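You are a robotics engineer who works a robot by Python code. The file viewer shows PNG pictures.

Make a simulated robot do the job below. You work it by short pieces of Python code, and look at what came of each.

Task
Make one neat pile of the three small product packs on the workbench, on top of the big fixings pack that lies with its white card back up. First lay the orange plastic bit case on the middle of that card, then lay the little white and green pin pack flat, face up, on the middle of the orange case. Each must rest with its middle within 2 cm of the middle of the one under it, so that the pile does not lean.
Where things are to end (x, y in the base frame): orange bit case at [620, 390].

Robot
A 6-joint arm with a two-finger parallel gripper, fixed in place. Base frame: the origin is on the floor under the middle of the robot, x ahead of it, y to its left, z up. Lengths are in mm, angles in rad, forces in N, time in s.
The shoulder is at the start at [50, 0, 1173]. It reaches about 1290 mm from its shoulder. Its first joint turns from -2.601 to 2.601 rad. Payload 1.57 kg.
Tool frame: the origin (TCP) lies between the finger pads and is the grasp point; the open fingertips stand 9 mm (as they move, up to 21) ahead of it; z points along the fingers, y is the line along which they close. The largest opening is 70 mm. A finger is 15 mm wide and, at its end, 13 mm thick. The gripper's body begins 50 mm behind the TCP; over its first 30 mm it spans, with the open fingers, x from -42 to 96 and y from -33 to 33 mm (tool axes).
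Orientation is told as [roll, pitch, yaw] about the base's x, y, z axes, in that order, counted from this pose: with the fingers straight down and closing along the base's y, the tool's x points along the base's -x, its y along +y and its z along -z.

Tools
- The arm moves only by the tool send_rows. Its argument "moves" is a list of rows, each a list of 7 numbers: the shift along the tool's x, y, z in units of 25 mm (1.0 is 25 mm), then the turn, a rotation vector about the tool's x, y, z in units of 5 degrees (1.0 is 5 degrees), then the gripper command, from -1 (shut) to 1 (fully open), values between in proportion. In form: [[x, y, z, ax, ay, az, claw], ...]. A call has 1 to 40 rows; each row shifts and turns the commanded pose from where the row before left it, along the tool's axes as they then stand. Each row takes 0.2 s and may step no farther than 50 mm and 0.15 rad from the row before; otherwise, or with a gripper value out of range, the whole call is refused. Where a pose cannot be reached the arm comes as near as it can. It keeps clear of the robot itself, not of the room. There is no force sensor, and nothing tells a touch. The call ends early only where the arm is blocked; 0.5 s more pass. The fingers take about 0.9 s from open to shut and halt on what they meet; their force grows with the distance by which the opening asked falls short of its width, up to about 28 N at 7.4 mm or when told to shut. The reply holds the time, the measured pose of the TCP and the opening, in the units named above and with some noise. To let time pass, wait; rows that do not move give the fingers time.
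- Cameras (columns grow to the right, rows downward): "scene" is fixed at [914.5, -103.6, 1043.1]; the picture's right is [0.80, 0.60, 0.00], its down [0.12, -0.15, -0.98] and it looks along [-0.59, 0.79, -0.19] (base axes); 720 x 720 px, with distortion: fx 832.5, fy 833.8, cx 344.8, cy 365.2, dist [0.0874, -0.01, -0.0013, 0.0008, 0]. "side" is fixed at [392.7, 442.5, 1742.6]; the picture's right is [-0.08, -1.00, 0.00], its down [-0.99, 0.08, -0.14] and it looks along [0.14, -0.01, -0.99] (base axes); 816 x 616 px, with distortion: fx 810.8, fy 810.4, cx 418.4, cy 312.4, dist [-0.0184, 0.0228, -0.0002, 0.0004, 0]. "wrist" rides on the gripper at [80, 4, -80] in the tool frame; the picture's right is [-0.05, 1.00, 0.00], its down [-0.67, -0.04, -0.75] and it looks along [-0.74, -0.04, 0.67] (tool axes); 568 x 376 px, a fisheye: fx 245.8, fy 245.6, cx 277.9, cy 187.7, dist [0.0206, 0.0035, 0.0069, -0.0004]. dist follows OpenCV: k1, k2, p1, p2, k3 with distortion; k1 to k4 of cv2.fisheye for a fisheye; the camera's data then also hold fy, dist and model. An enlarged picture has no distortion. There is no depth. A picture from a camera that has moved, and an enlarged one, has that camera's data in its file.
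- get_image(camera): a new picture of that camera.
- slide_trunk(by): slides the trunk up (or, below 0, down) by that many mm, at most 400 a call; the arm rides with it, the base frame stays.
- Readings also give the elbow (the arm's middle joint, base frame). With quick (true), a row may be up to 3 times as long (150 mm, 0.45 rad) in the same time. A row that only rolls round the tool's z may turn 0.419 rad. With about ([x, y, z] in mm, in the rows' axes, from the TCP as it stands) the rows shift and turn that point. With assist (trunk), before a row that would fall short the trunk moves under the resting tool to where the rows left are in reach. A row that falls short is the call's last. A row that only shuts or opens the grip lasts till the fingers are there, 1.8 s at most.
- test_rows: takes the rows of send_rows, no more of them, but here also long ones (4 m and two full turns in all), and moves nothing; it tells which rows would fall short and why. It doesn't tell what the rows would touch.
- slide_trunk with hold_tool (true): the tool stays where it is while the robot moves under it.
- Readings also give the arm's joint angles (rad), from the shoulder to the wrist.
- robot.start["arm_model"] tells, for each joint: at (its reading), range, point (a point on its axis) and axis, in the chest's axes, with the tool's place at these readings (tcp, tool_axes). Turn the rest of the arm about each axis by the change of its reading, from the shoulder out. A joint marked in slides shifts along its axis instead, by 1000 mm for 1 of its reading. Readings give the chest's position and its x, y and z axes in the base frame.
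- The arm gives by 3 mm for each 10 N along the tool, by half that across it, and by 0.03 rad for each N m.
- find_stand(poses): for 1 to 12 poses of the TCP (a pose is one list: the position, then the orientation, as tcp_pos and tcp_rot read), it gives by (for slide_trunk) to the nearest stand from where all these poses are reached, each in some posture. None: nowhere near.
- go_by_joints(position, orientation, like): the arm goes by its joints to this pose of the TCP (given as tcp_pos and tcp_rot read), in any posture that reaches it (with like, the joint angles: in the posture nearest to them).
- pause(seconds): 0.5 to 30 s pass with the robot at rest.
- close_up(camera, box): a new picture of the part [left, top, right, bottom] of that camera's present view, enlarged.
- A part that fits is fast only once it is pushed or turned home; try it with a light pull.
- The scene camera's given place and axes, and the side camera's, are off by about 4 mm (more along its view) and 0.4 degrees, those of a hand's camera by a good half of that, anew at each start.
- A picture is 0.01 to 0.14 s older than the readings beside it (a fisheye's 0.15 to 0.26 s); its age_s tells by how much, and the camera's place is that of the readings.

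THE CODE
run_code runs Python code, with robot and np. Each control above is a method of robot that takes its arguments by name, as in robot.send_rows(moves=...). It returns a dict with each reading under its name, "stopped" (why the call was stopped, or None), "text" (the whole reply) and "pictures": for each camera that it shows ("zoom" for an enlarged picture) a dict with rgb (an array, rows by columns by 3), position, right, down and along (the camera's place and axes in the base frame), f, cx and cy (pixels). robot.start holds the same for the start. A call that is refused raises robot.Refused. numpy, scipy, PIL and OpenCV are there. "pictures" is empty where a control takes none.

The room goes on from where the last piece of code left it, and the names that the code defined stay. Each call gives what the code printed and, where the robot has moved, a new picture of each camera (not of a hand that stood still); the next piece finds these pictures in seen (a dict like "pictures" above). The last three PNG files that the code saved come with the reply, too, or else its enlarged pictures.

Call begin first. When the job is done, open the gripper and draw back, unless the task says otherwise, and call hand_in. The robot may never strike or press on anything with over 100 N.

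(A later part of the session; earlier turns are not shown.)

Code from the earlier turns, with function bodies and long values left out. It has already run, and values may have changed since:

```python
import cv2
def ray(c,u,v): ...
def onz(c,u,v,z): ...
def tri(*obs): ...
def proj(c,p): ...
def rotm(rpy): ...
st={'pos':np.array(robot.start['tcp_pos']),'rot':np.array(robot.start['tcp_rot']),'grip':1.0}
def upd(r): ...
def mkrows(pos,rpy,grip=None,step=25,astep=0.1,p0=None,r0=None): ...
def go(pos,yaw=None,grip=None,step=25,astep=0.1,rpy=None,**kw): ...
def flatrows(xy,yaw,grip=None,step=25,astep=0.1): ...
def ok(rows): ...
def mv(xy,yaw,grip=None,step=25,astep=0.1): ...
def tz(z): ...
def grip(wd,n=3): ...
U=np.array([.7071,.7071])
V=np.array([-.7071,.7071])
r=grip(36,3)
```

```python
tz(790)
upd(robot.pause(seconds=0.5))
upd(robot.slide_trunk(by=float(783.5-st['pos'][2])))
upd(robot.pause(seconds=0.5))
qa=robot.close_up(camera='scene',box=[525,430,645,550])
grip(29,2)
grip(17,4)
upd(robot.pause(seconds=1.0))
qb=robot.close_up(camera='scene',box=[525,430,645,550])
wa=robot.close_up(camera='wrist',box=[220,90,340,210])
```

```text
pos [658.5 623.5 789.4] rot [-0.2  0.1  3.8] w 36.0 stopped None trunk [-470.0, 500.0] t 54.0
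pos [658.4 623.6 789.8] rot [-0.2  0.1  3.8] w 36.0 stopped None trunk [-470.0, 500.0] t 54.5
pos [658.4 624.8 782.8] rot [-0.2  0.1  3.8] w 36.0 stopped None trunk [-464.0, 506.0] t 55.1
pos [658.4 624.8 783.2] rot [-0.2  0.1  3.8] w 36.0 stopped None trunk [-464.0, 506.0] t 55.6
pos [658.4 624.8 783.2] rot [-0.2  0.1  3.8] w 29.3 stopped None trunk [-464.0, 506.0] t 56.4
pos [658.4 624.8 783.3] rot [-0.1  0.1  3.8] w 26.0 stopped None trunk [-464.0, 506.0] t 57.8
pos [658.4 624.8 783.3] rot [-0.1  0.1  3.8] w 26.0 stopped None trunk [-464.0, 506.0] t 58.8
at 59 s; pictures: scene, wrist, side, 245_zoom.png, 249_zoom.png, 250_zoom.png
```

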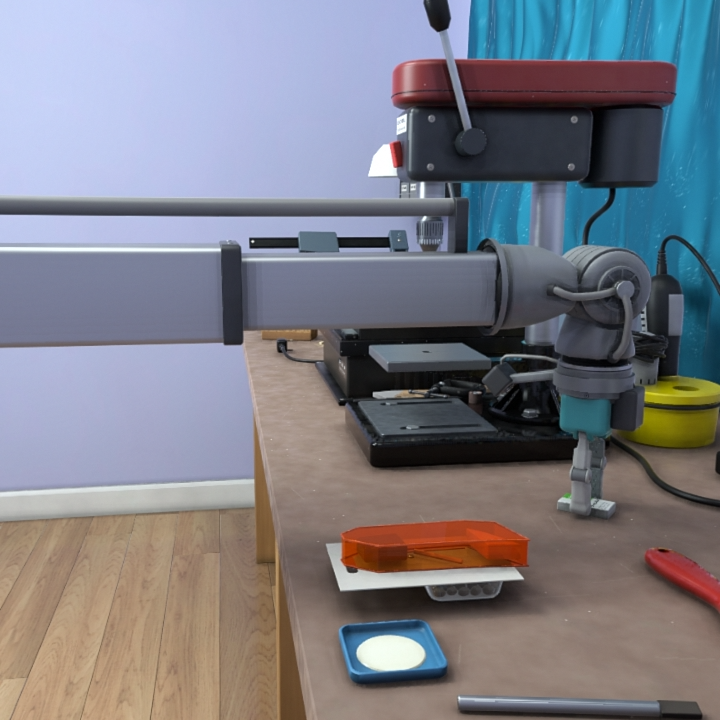

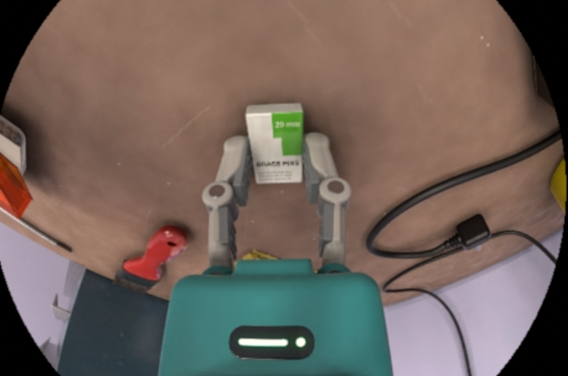

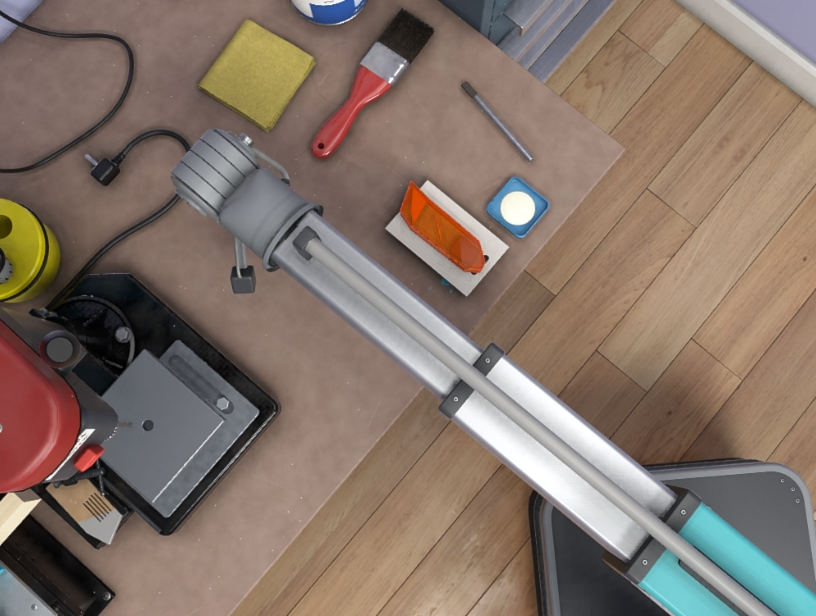

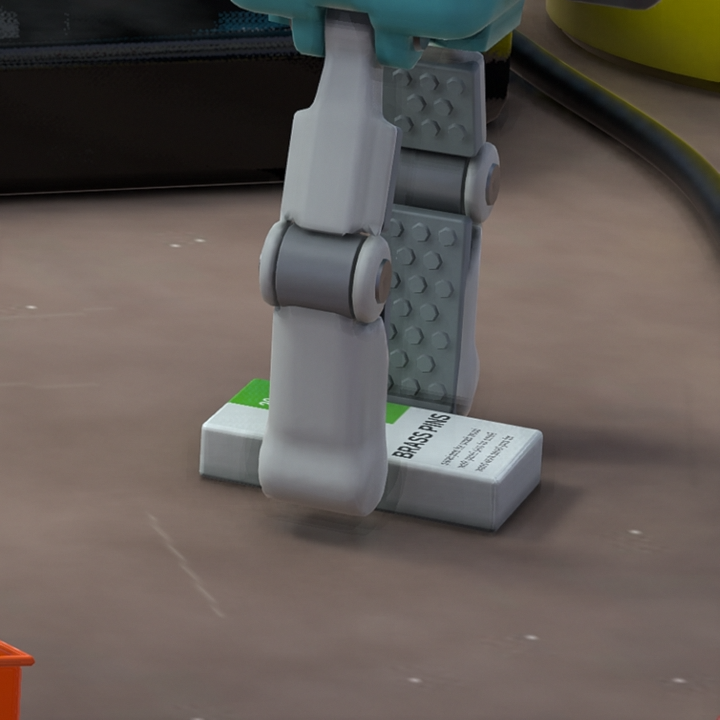

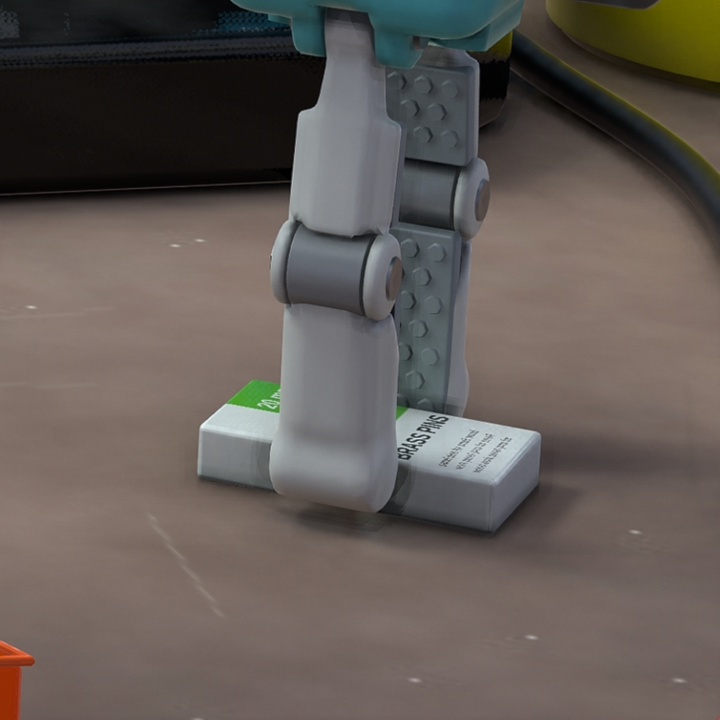

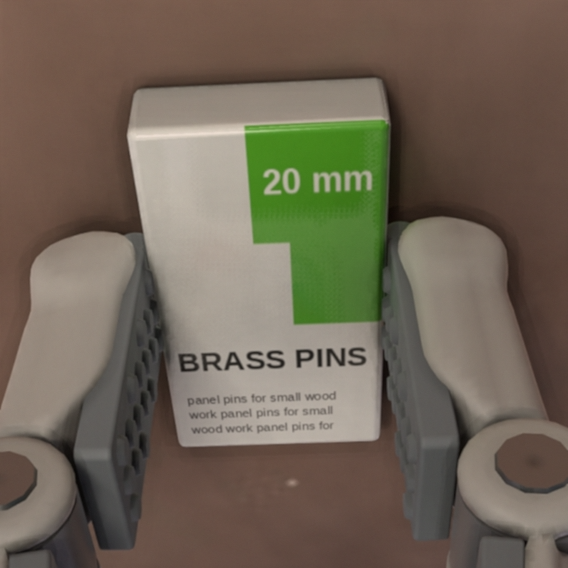

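```python
zg2=st['pos'][2]
upd(robot.slide_trunk(by=4.0))
upd(robot.pause(seconds=1.5))
qb=robot.close_up(camera='scene',box=[525,430,645,550])
wa=robot.close_up(camera='wrist',box=[220,90,340,210])
```

```text
pos [658.1 623.6 785.4] rot [-0.2  0.1  3.8] w 26.0 stopped None trunk [-468.0, 502.0] t 59.5
pos [658.1 623.6 785.5] rot [-0.2  0.1  3.8] w 26.0 stopped None trunk [-468.0, 502.0] t 61.0
at 61 s; pictures: scene, wrist, side, 254_zoom.png, 255_zoom.png
```

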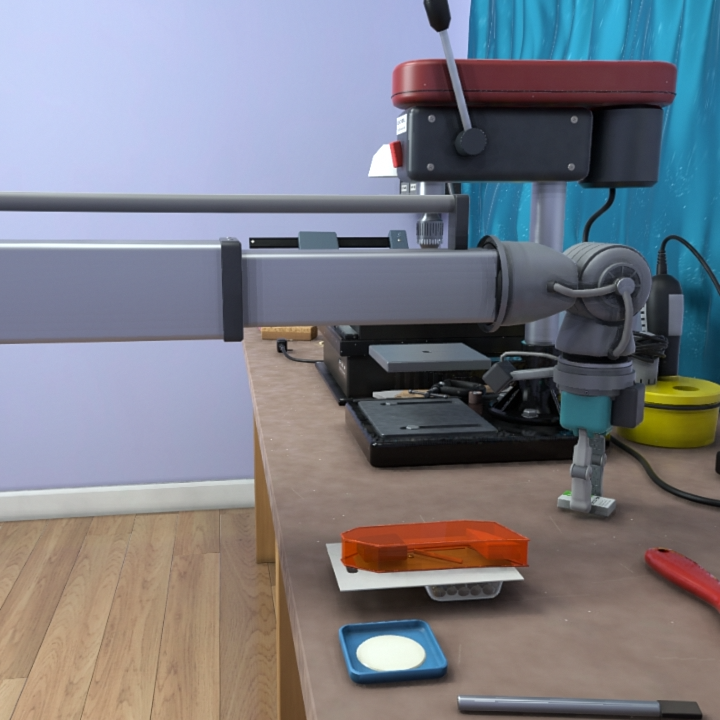

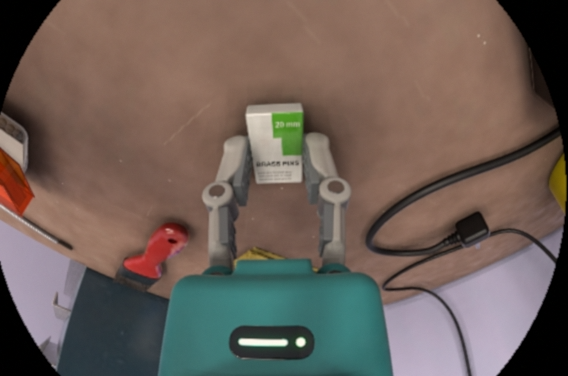

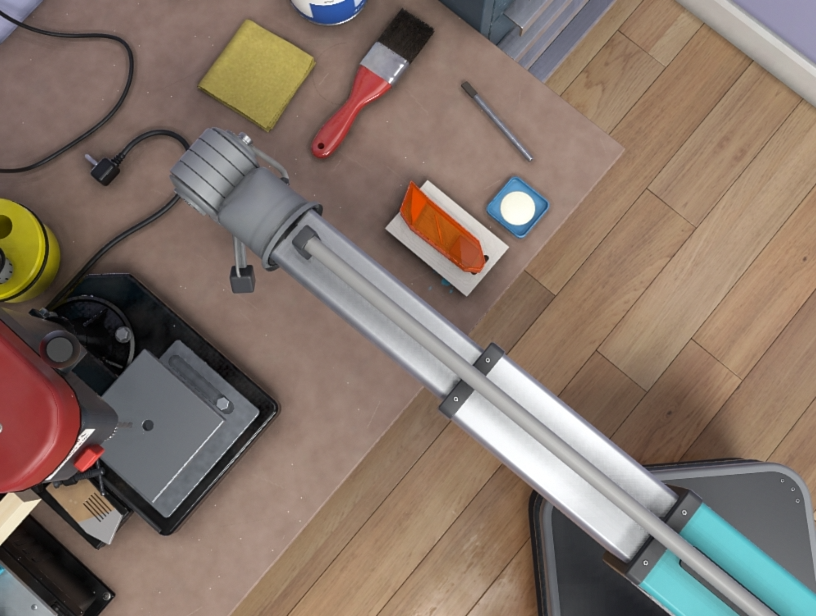

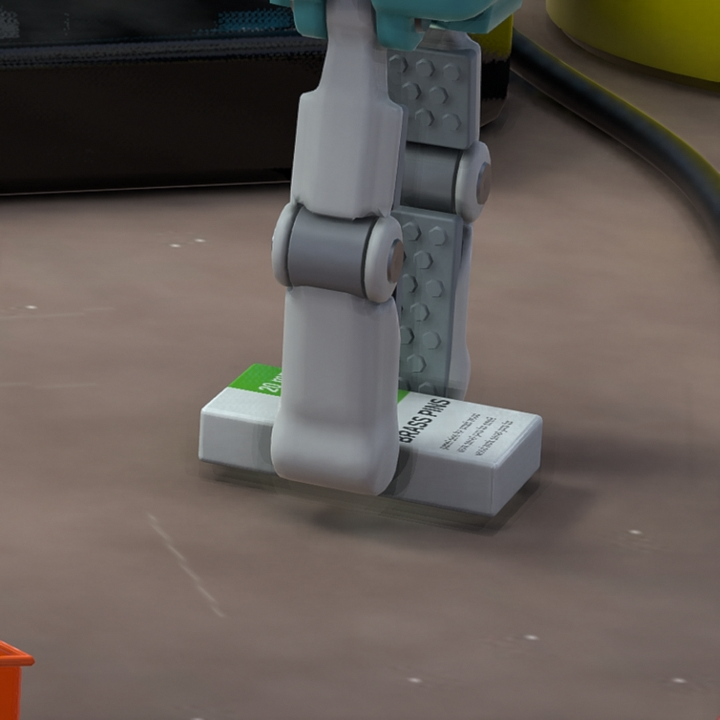

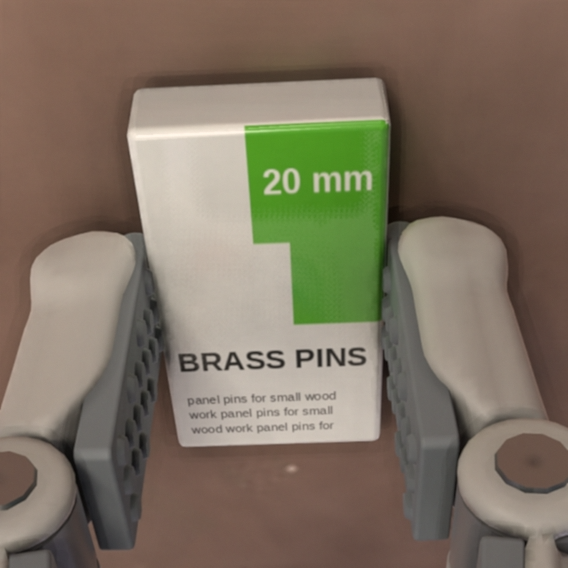

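```python
upd(robot.slide_trunk(by=10.0))
upd(robot.pause(seconds=1.5))
wa=robot.close_up(camera='wrist',box=[220,90,340,210])
if st['last']['gripper_width']>24:
    tz(820); tz(850)
    upd(robot.pause(seconds=1.5))
wb=robot.close_up(camera='wrist',box=[220,90,340,210])
```

```text
pos [657.8 624.2 796.2] rot [-0.2  0.1  3.8] w 26.0 stopped None trunk [-478.0, 492.0] t 61.8
pos [657.7 624.2 796.1] rot [-0.2  0.1  3.8] w 26.0 stopped None trunk [-478.0, 492.0] t 63.3
pos [657.9 623.3 820.6] rot [-0.2  0.1  3.8] w 26.0 stopped None trunk [-502.0, 468.0] t 64.3
pos [658.4 623.3 851.1] rot [-0.2  0.1  3.8] w 26.0 stopped None trunk [-531.0, 439.0] t 65.3
pos [658.4 623.3 851.1] rot [-0.2  0.1  3.8] w 26.0 stopped None trunk [-531.0, 439.0] t 66.8
at 67 s; pictures: scene, wrist, side, 259_zoom.png, 263_zoom.png
```

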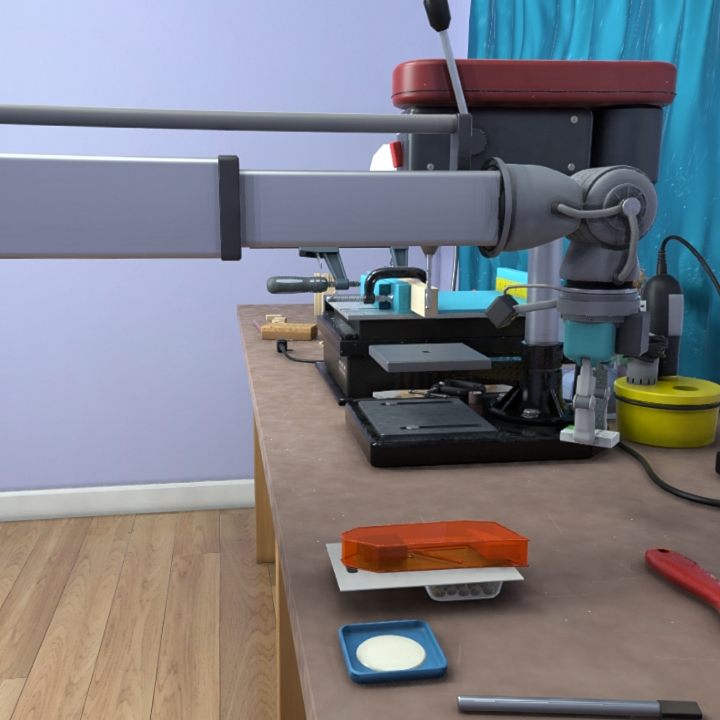

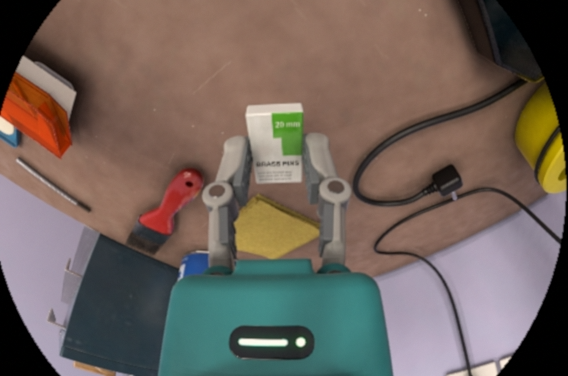

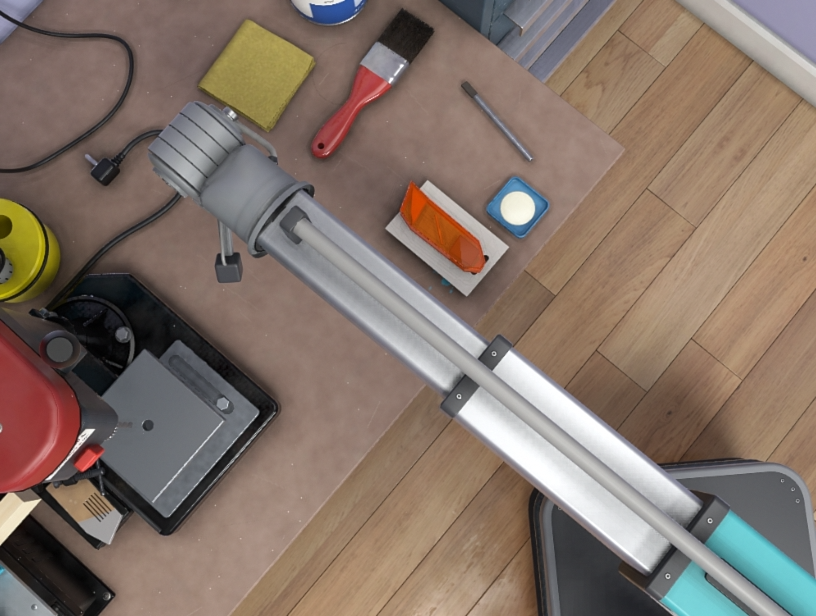

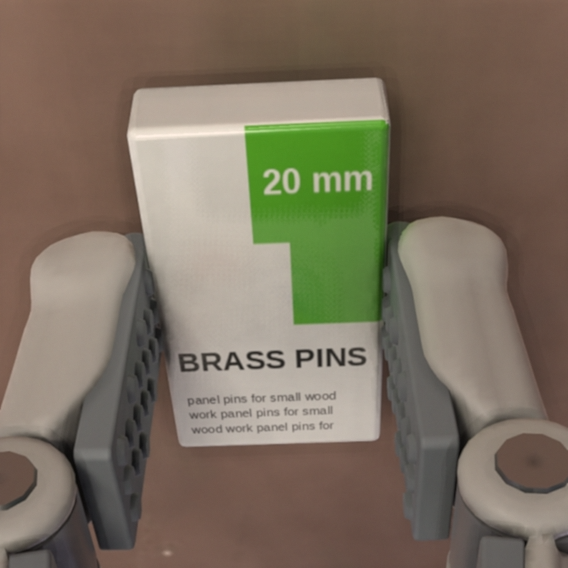

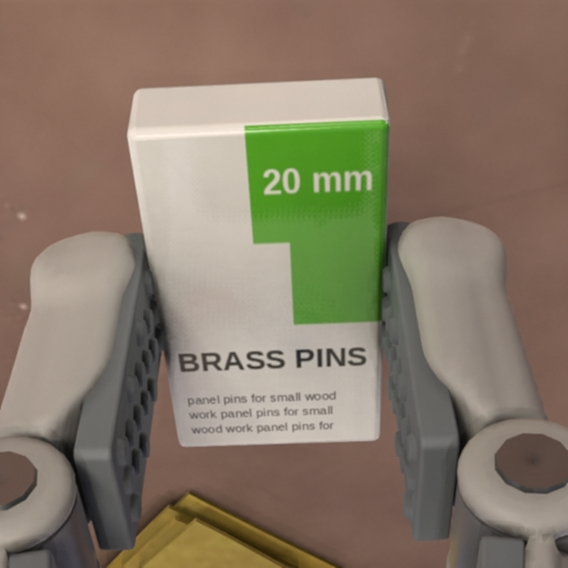

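```python
mv([624.6,399.2],45,step=14,astep=0.06)
tz(834)
upd(robot.pause(seconds=0.7))
qa=robot.close_up(camera='scene',box=[310,440,540,620])
wa=robot.close_up(camera='wrist',box=[130,0,430,280])
```

```text
dz 0.5 [-0.5, 0, 0.5, 1, 1.5] pos [622.7 400.4 851.8] rot [-0.3  0.1 45.1] w 26.0 stopped None trunk [-531.0, 439.0] t 70.6
pos [622.4 400.2 832.6] rot [-0.3  0.1 45. ] w 26.0 stopped None trunk [-514.0, 456.0] t 71.3
pos [624.1 400.7 833. ] rot [-0.3  0.1 45. ] w 26.0 stopped None trunk [-514.0, 456.0] t 72.0
at 72 s; pictures: scene, wrist, side, 278_zoom.png, 279_zoom.png
```

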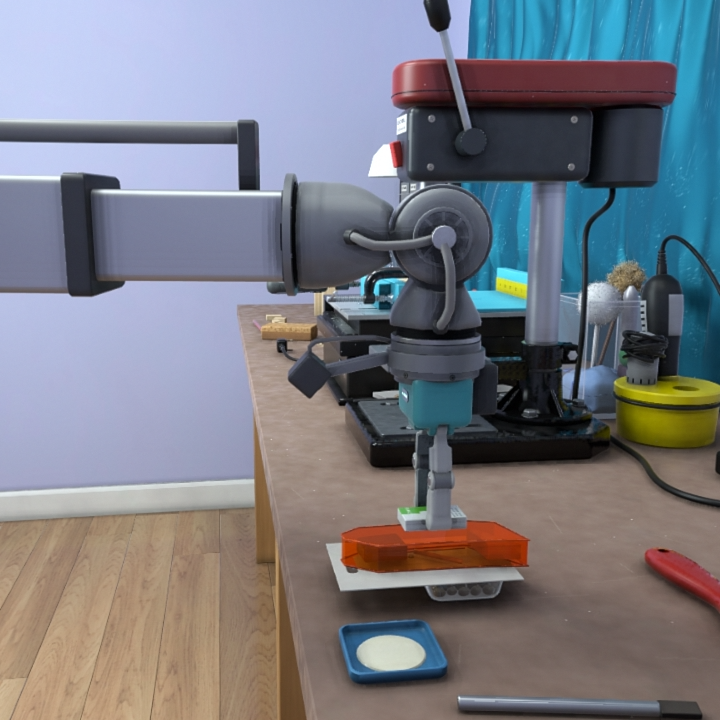

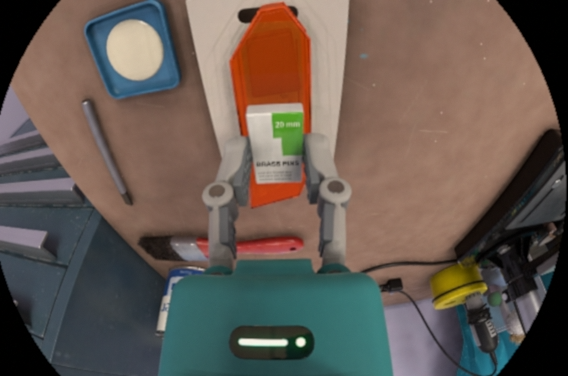

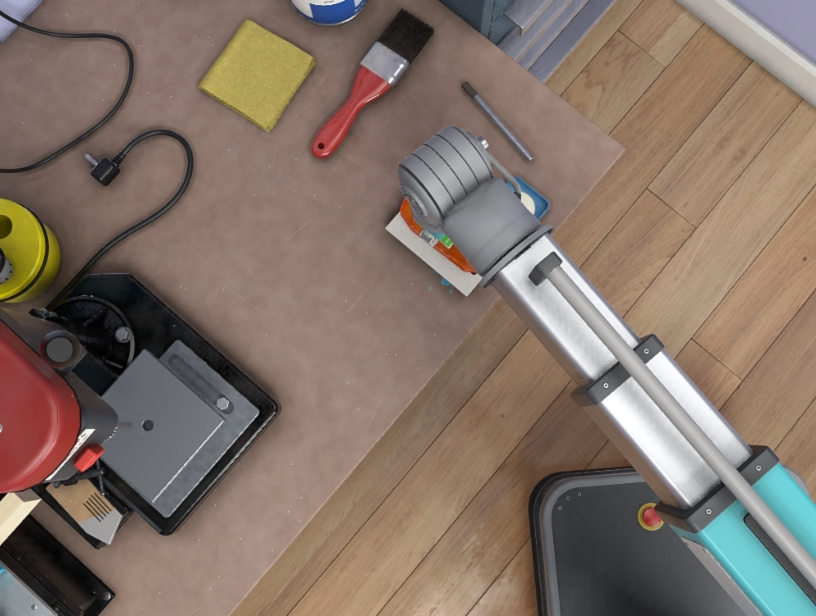

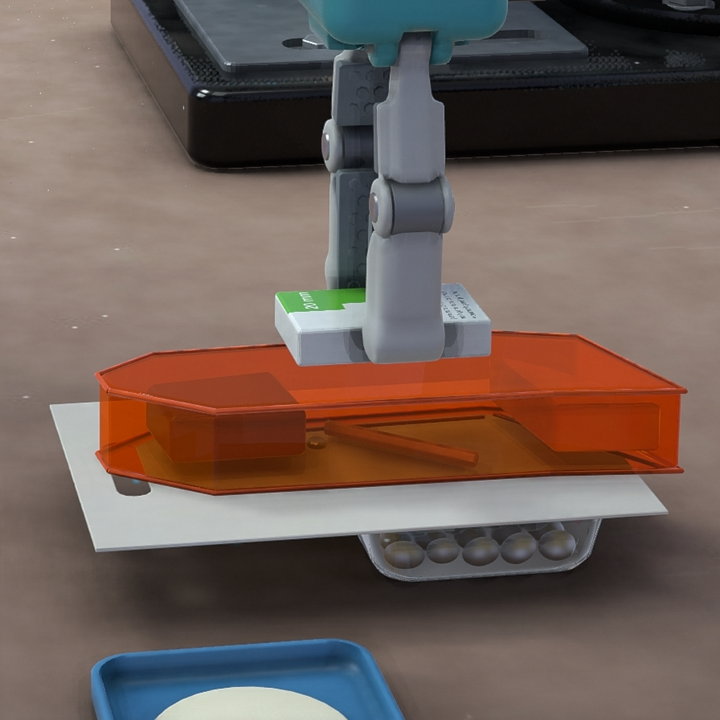

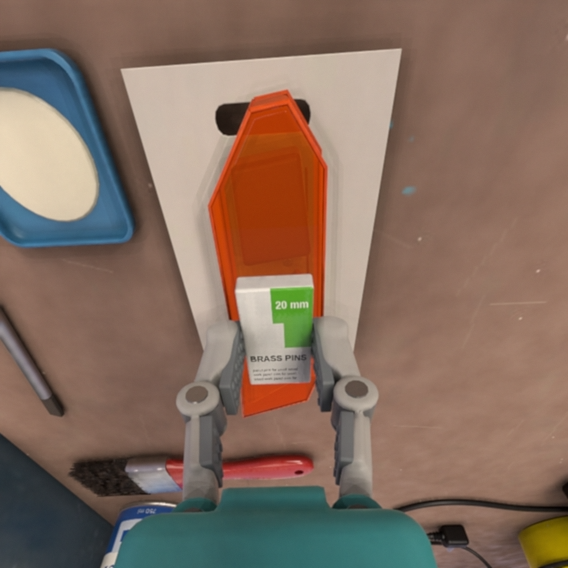

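```python
QA=qa['pictures']['zoom'];WA=wa['pictures']['zoom']
zp=772.3+st['pos'][2]-zg2
pp=np.array([onz(QA,u,v,zp)[:2] for u,v in [(275,292),(460,284),(491,322),(299,332)]])
PS=np.array([onz(QA,u,v,805.6)[:2] for u,v in [(576,335),(478,331),(154,353),(99,372),(96,378),(214,411),(546,393),(688,391)]])
m=cv2.moments(PS.astype(np.float32));cc=np.array([m['m10'],m['m01']])/m['m00']
print('scene: pack',pp.mean(0),'case',cc,(pp.mean(0)-cc)@U,(pp.mean(0)-cc)@V)
pw=np.array([onz(WA,u,v,zp-2)[:2] for u,v in [(235,290),(314,286),(310,382),(251,384)]])
PW=np.array([onz(WA,u,v,805.6-2)[:2] for u,v in [(307,400),(327,166),(290,99),(250,108),(209,207),(243,416)]])
cw=np.array(cv2.minAreaRect(PW.astype(np.float32))[0]);print('wrist',pw.mean(0),cw,(pw.mean(0)-cw)@U,(pw.mean(0)-cw)@V)
```

```text
scene: pack [621.8 393.6] case [621.7 396.7] -2.1709285140176977 -2.248770214278724
wrist [624.3 398. ] [626.8 396. ] -0.3733555023038197 3.236599626630144
at 72 s; pictures: none, as the robot has not moved
```

```python
tz(828.5)
upd(robot.pause(seconds=0.6))
qa=robot.close_up(camera='scene',box=[375,470,495,590])
upd(robot.slide_trunk(by=float(826.0-st['pos'][2])))
upd(robot.pause(seconds=0.6))
qb=robot.close_up(camera='scene',box=[375,470,495,590])
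qc=robot.close_up(camera='scene',box=[310,440,540,620])
```

```text
pos [624.2 400.  827.9] rot [-0.3  0.1 45. ] w 26.0 stopped None trunk [-509.0, 461.0] t 72.6
pos [624.2 400.  828.3] rot [-0.3  0.1 45. ] w 26.0 stopped None trunk [-509.0, 461.0] t 73.2
pos [624.7 399.5 826.4] rot [-0.3 -0.1 45. ] w 26.0 stopped None trunk [-507.0, 463.0] t 73.8
pos [624.6 399.4 826.4] rot [-0.3  0.1 45. ] w 26.0 stopped None trunk [-507.0, 463.0] t 74.4
at 74 s; pictures: scene, wrist, side, 283_zoom.png, 286_zoom.png, 287_zoom.png
```

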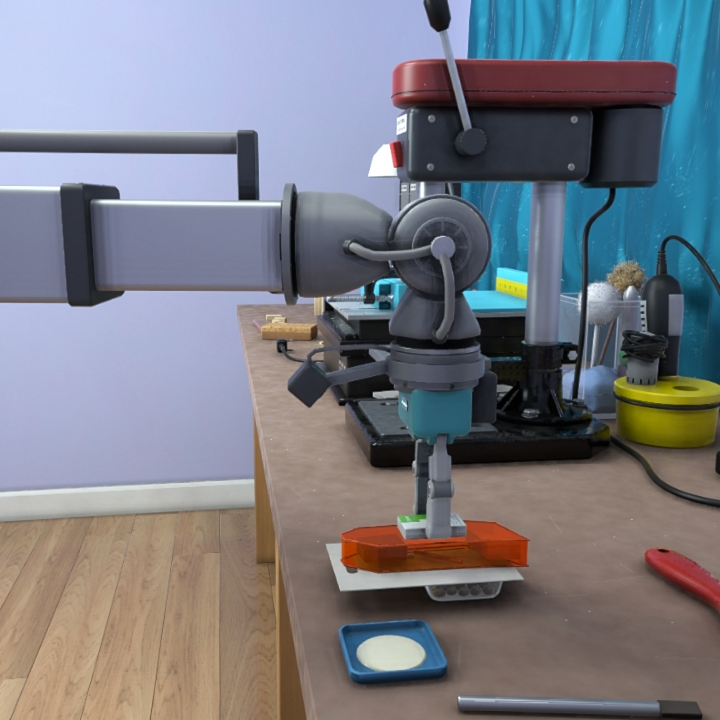

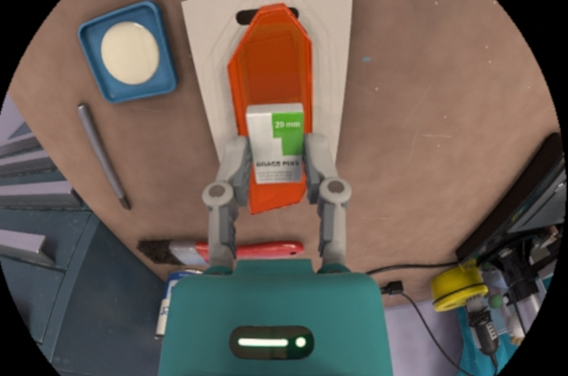

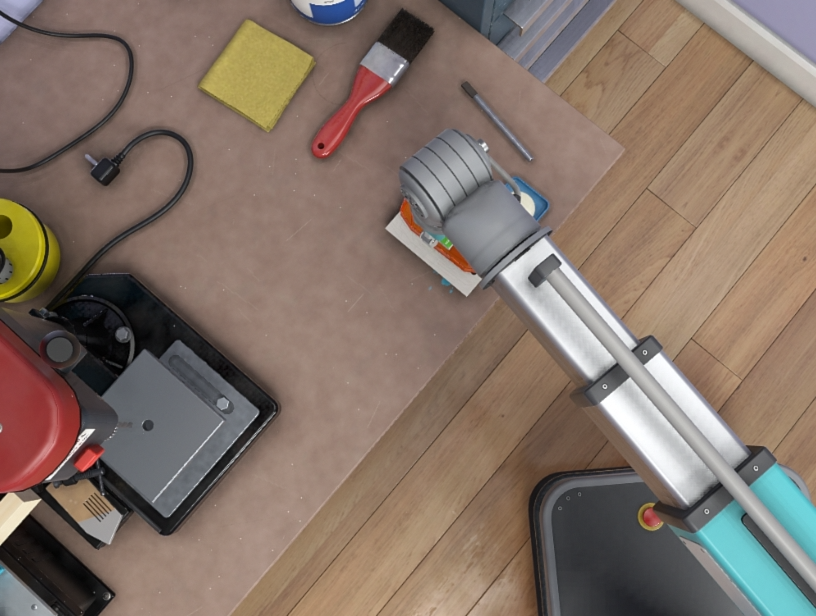

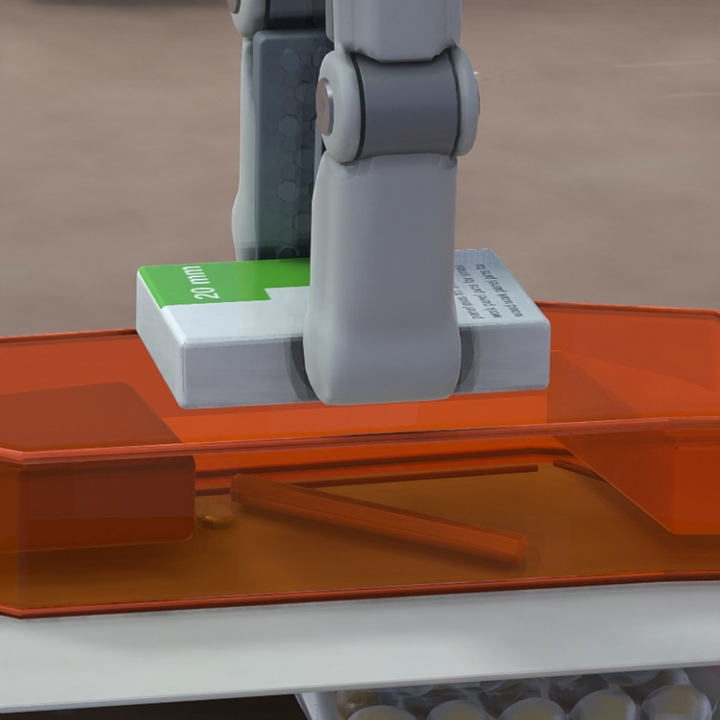

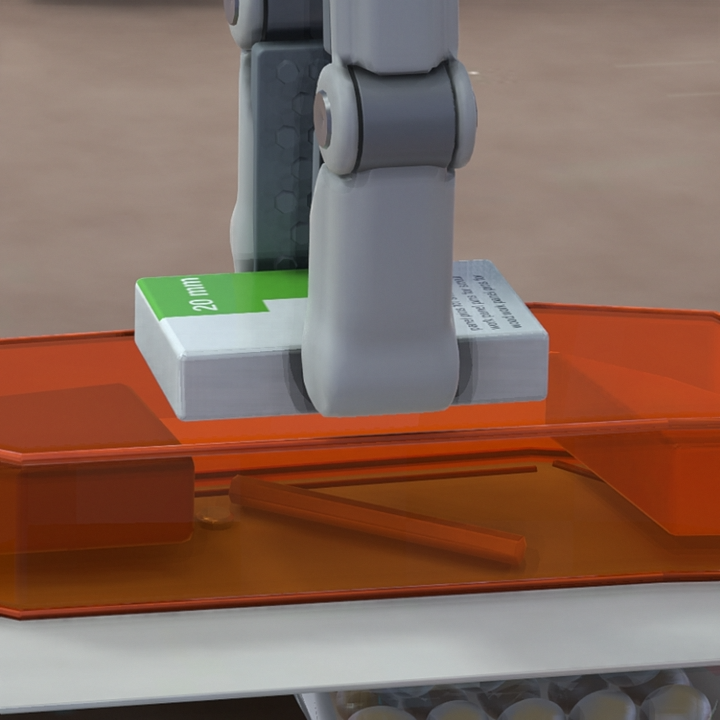

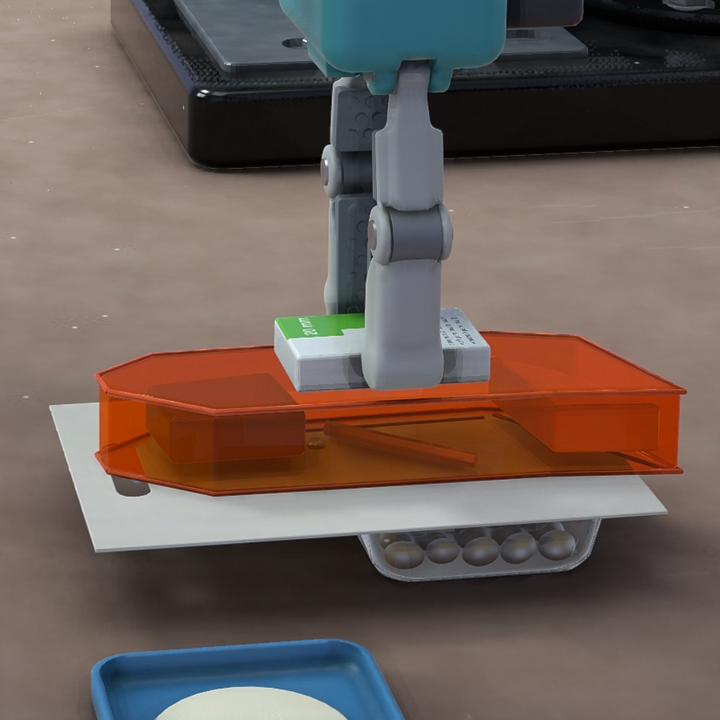

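```python
grip(24,2)
grip(31,3)
grip(45,3)
upd(robot.pause(seconds=0.8))
qb=robot.close_up(camera='scene',box=[375,470,495,590])
tz(850)
tz(900)
upd(robot.pause(seconds=0.8))
qc=robot.close_up(camera='scene',box=[310,440,540,620])
```

```text
pos [624.6 399.4 825.9] rot [-0.3 -0.1 45. ] w 26.0 stopped None trunk [-507.0, 463.0] t 75.0
pos [623.1 400.  825.4] rot [-0.3 -0.1 45. ] w 30.6 stopped None trunk [-507.0, 463.0] t 76.0
pos [623.  400.  825.4] rot [-0.3 -0.1 45. ] w 44.8 stopped None trunk [-507.0, 463.0] t 77.2
pos [623.  400.  825.4] rot [-0.3 -0.1 45. ] w 44.8 stopped None trunk [-507.0, 463.0] t 78.0
pos [623.2 400.2 850. ] rot [-0.3 -0.1 45. ] w 44.8 stopped None trunk [-531.0, 439.0] t 79.0
pos [623.6 399.5 900.8] rot [-0.3 -0.1 45. ] w 44.8 stopped None trunk [-581.0, 389.0] t 80.1
pos [623.6 399.5 900.7] rot [-0.3 -0.1 45. ] w 44.8 stopped None trunk [-581.0, 389.0] t 80.9
at 81 s; pictures: scene, wrist, side, 293_zoom.png, 297_zoom.png
```

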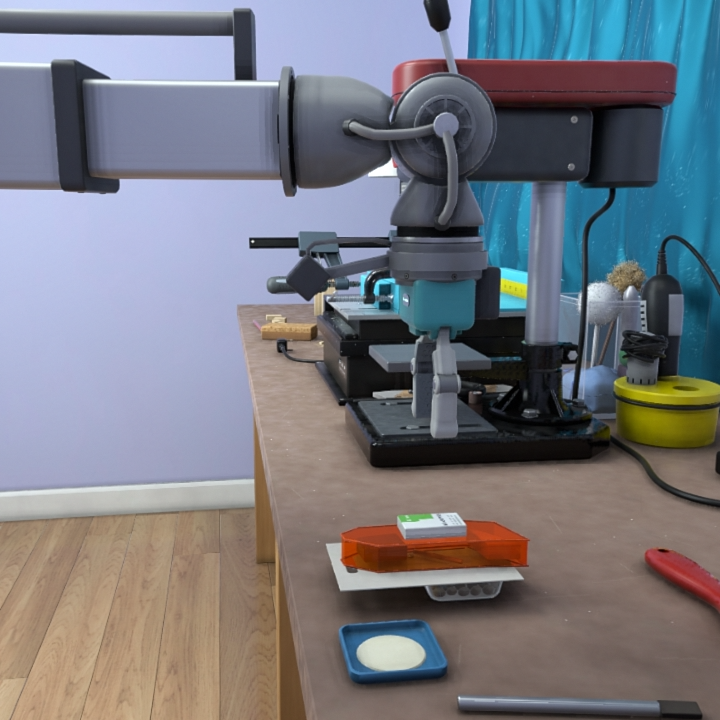

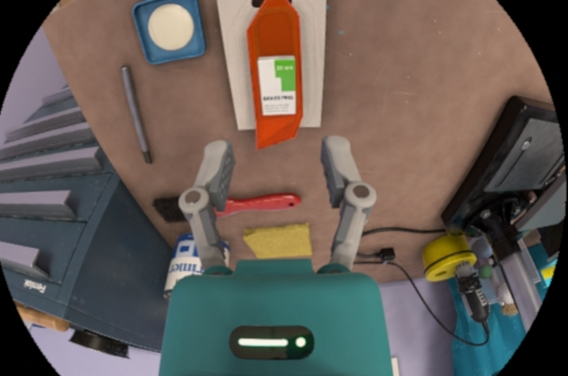

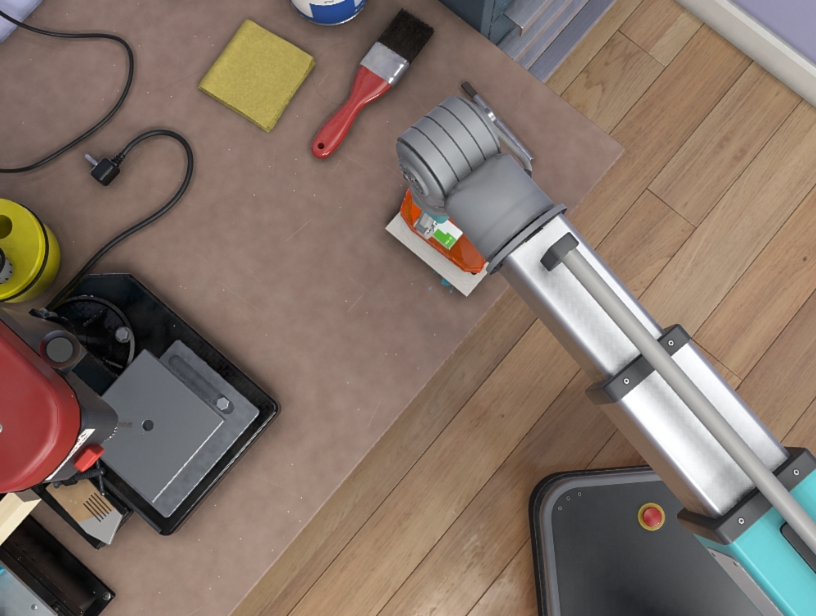

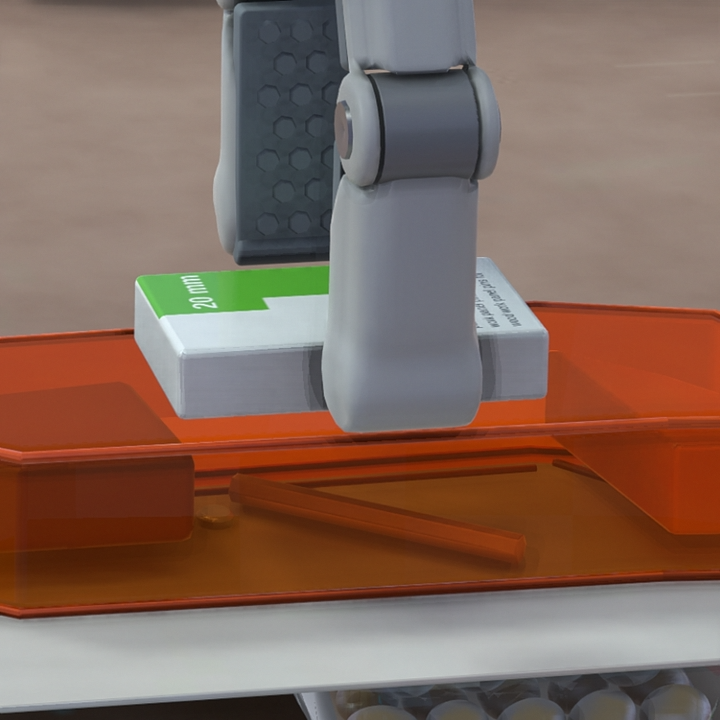

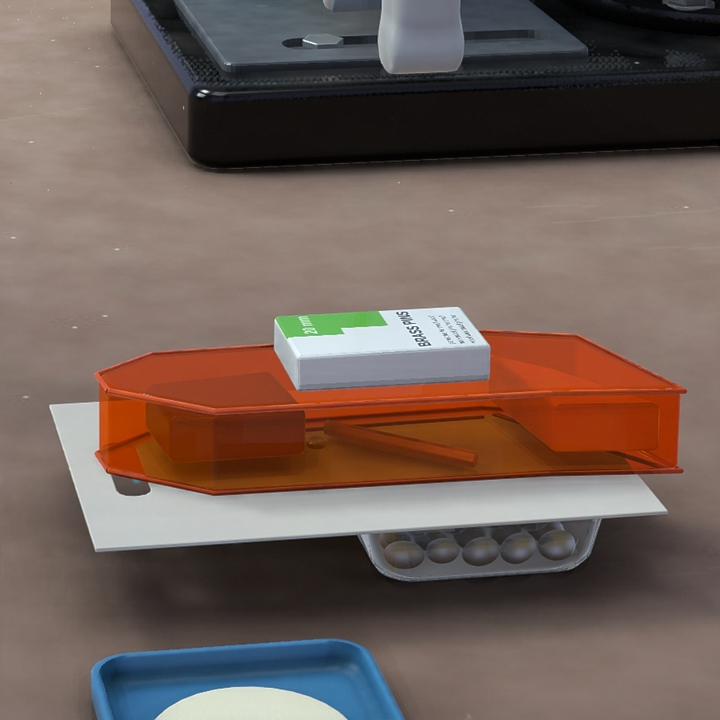

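```python
grip(70,2)
tz(980)
mv([400,420],20,step=20)
upd(robot.pause(seconds=5))
da=robot.close_up(camera='side',box=[365,160,535,310])
qc=robot.close_up(camera='scene',box=[310,440,540,620])
```

```text
pos [623.6 399.5 900.8] rot [-0.3 -0.1 45. ] w 69.4 stopped None trunk [-581.0, 389.0] t 81.9
pos [624.2 400.1 978.5] rot [-0.3 -0.1 45. ] w 69.4 stopped None trunk [-661.0, 309.0] t 83.4
dz 0 [-1.5, -1, -0.5, 0, 0.5, 1] pos [501.1 408.9 980.4] rot [ 0.2  0.1 31.5] w 69.4 stopped None trunk [-661.0, 309.0] t 85.3
clock: 85.3
tcp_pos: [501.1, 408.9, 980.4]
tcp_rot: [0.003, 0.002, 0.549]
gripper_width: 69.4
joint angles: [-0.738, 0.0, 0.065, 0.065, 0.002, -1.573, 0.188]
elbow: [426.0, 341.2, 1165.9]
out of reach, approached as far as the arm can: row 7 (row 7: the arm can't take that pose from this posture; short by 10.0 mm and 0.017 rad)
joints allow a turn about the tool's z of: [2.793, -3.142]
trunk travel left (down, up): [-661.0, 309.0]
chest position: [0.1, -0.6, 1166.1]
chest axes: [[1.0, 0.0, -0.0002], [0.0, 1.0, -0.0001], [0.0002, 0.0001, 1.0]]
pos [501.3 409.1 980.5] rot [ 0.1 -0.1 31.6] w 69.4 stopped None trunk [-661.0, 309.0] t 90.3
at 90 s; pictures: scene, wrist, side, 313_zoom.png, 314_zoom.png
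```

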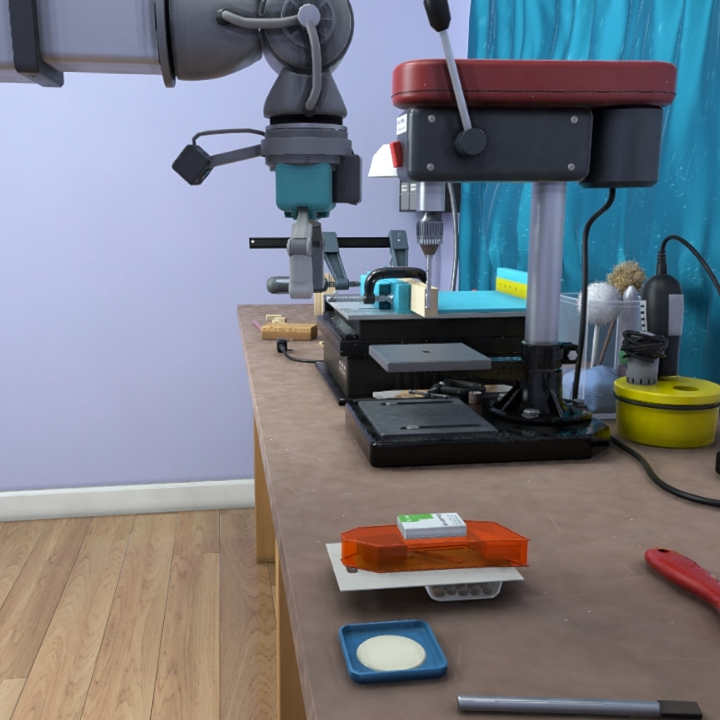

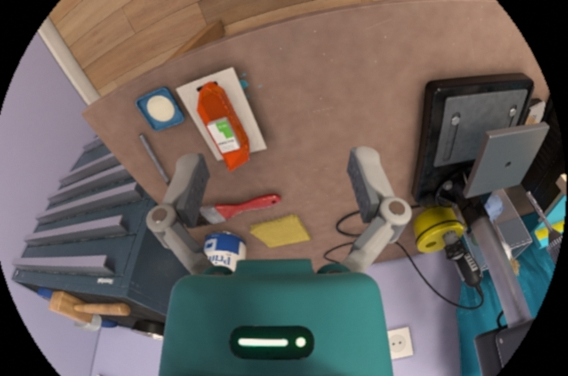

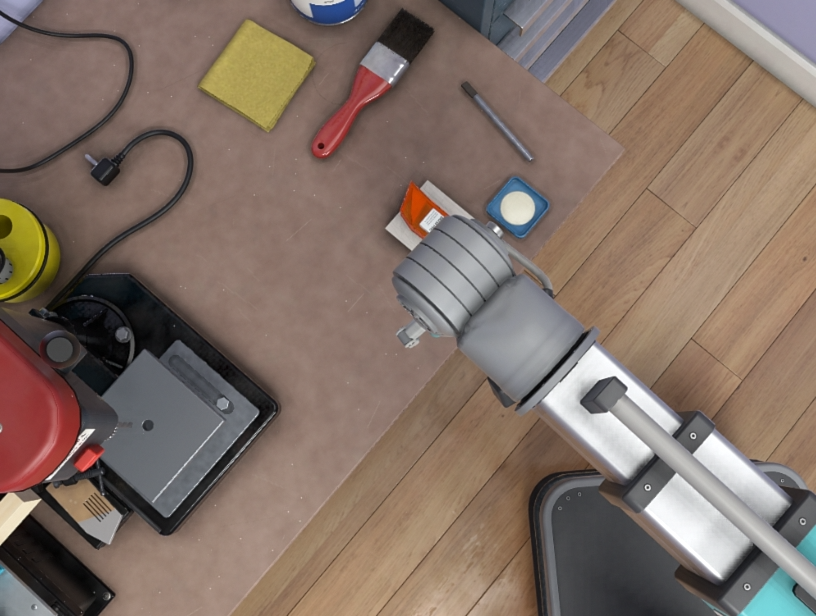

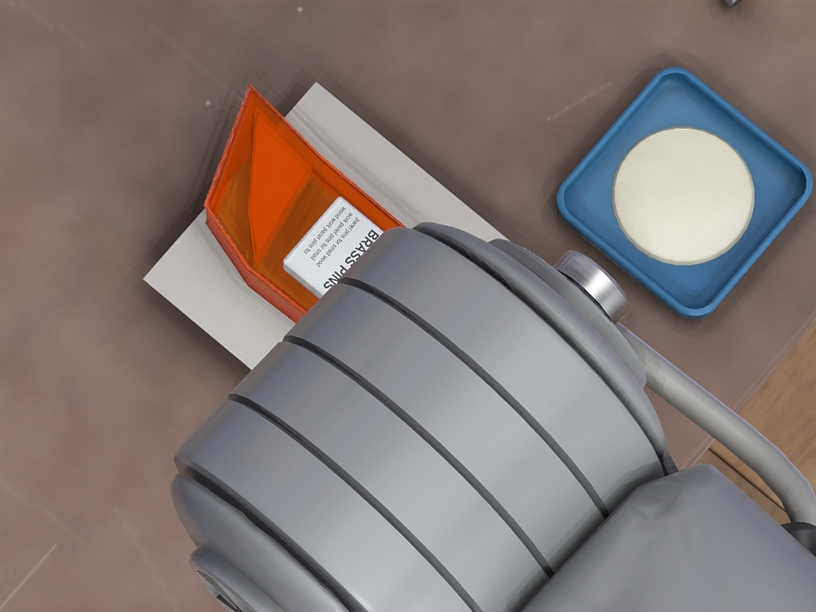

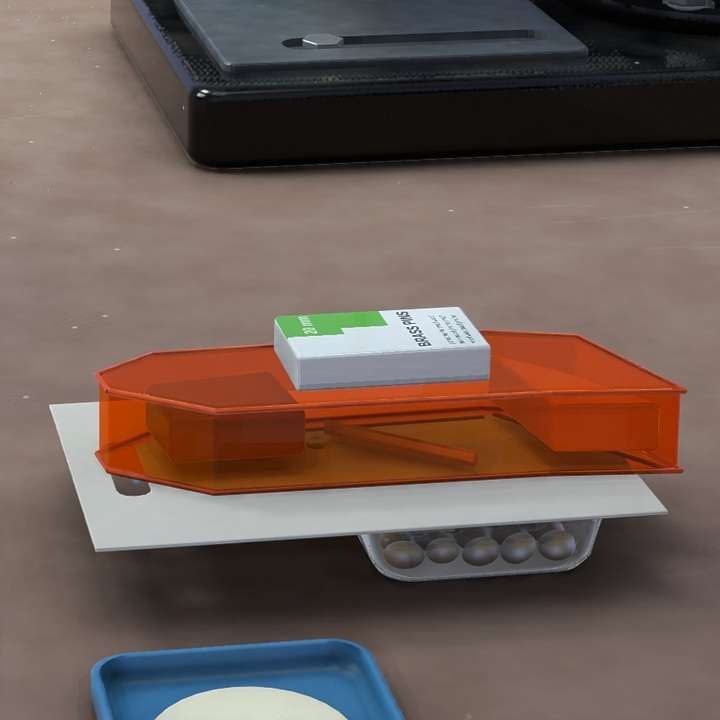

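```python
mv([400,430],20,step=25)
mv([300,490],10,step=25)
upd(robot.pause(seconds=2))
da=robot.close_up(camera='side',box=[365,160,535,310])
```

```text
dz 1.5 [-0.5, 0, 0.5, 1, 1.5, 2, 2.5, 3] pos [399.6 433.4 979.4] rot [-0.1 -0.3 19.8] w 69.4 stopped None trunk [-661.0, 309.0] t 91.7
dz 0.5 [-1, -0.5, 0, 0.5, 1, 1.5, 2] pos [298.9 488.  980.6] rot [ 0.1 -0.2 10.2] w 69.4 stopped None trunk [-661.0, 309.0] t 93.1
pos [299.2 488.  980.5] rot [ 0.1 -0.1 10.4] w 69.4 stopped None trunk [-661.0, 309.0] t 95.1
at 95 s; pictures: scene, wrist, side, 339_zoom.png
```

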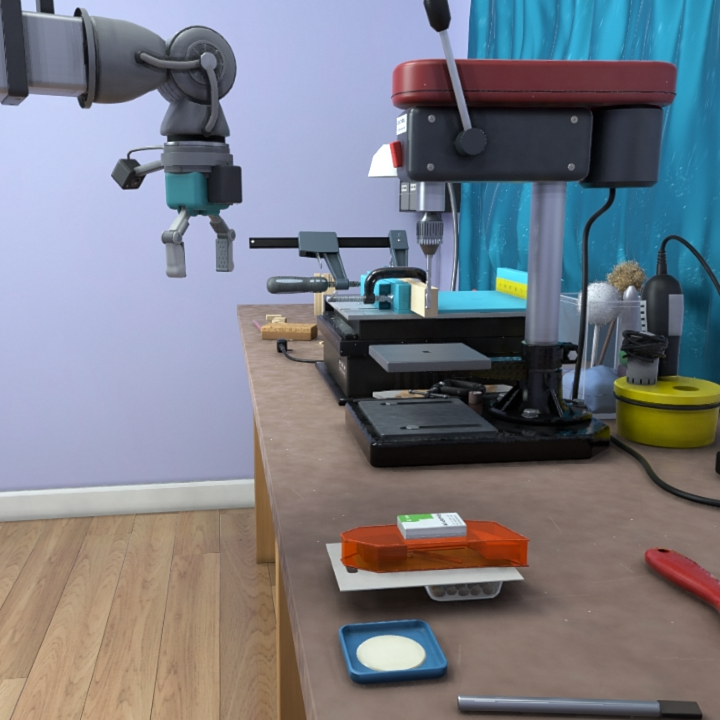

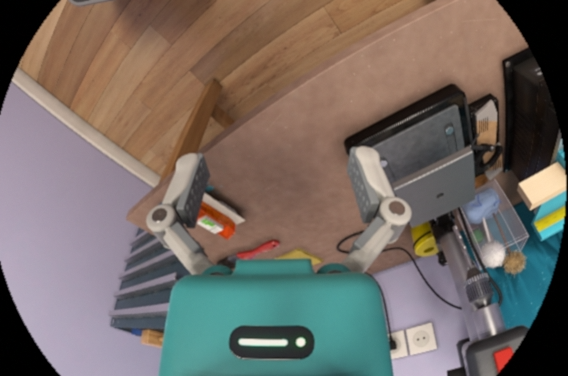

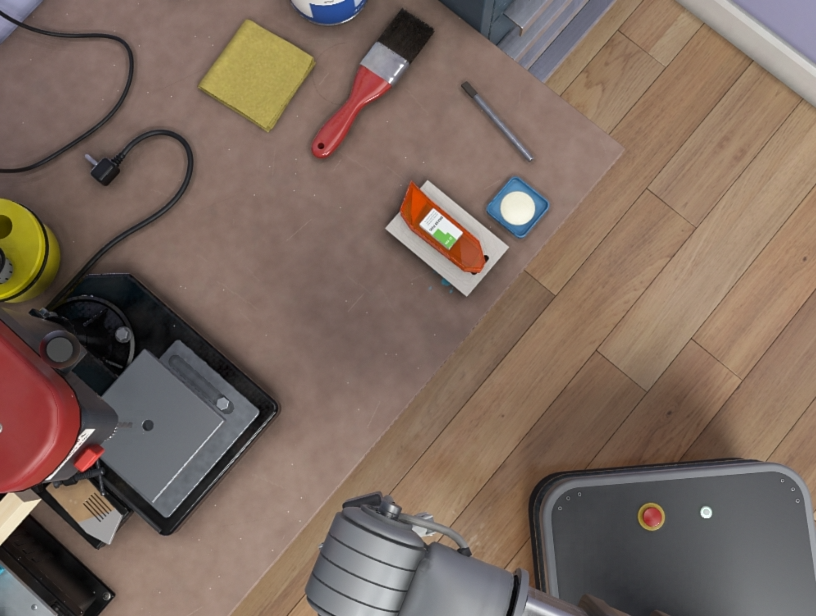

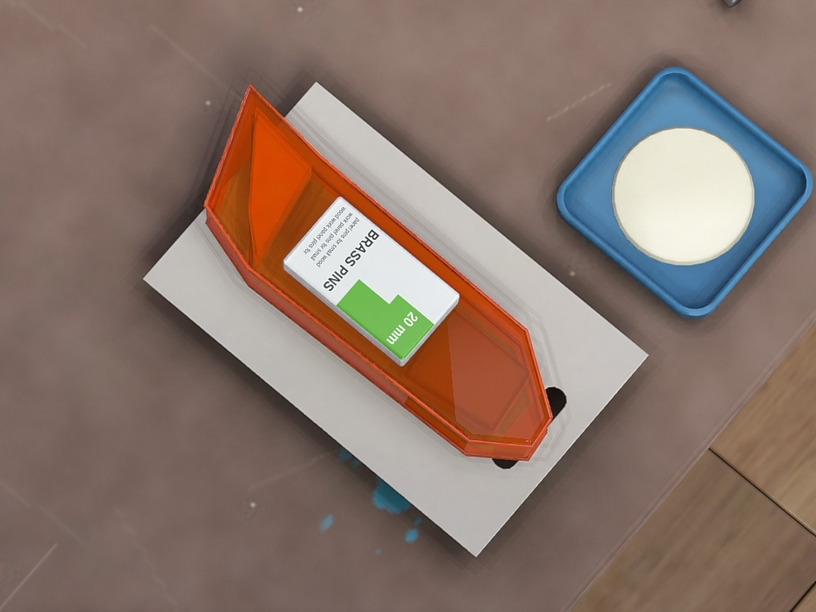

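```python
DA=da['pictures']['zoom']
cs=np.array([onz(DA,u,v,786)[:2] for u,v in [(316,82),(143,279),(477,556),(648,355)]]).mean(0)
PD=np.array([onz(DA,u,v,806.5)[:2] for u,v in [(204,206),(246,269),(468,440),(532,444),(552,417),(527,328),(321,154),(250,85)]])
m=cv2.moments(PD.astype(np.float32));ccD=np.array([m['m10'],m['m01']])/m['m00']
pp=np.array([onz(DA,u,v,815.5)[:2] for u,v in [(340,195),(283,261),(403,361),(460,294)]]).mean(0)
print('card',cs,'case',ccD,'pack',pp)
print('case-card',np.linalg.norm(ccD-cs),'pack-case',np.linalg.norm(pp-ccD),'case-goal',np.linalg.norm(ccD-[620,390]))
```

```text
card [618.  389.7] case [624.4 396.5] pack [623.1 397.2]
case-card 9.349330798372465 pack-case 1.4841205725637046 case-goal 7.825117152771843
at 95 s; pictures: none, as the robot has not moved
```

Request:
hand_in()

```text
Handed in.
```

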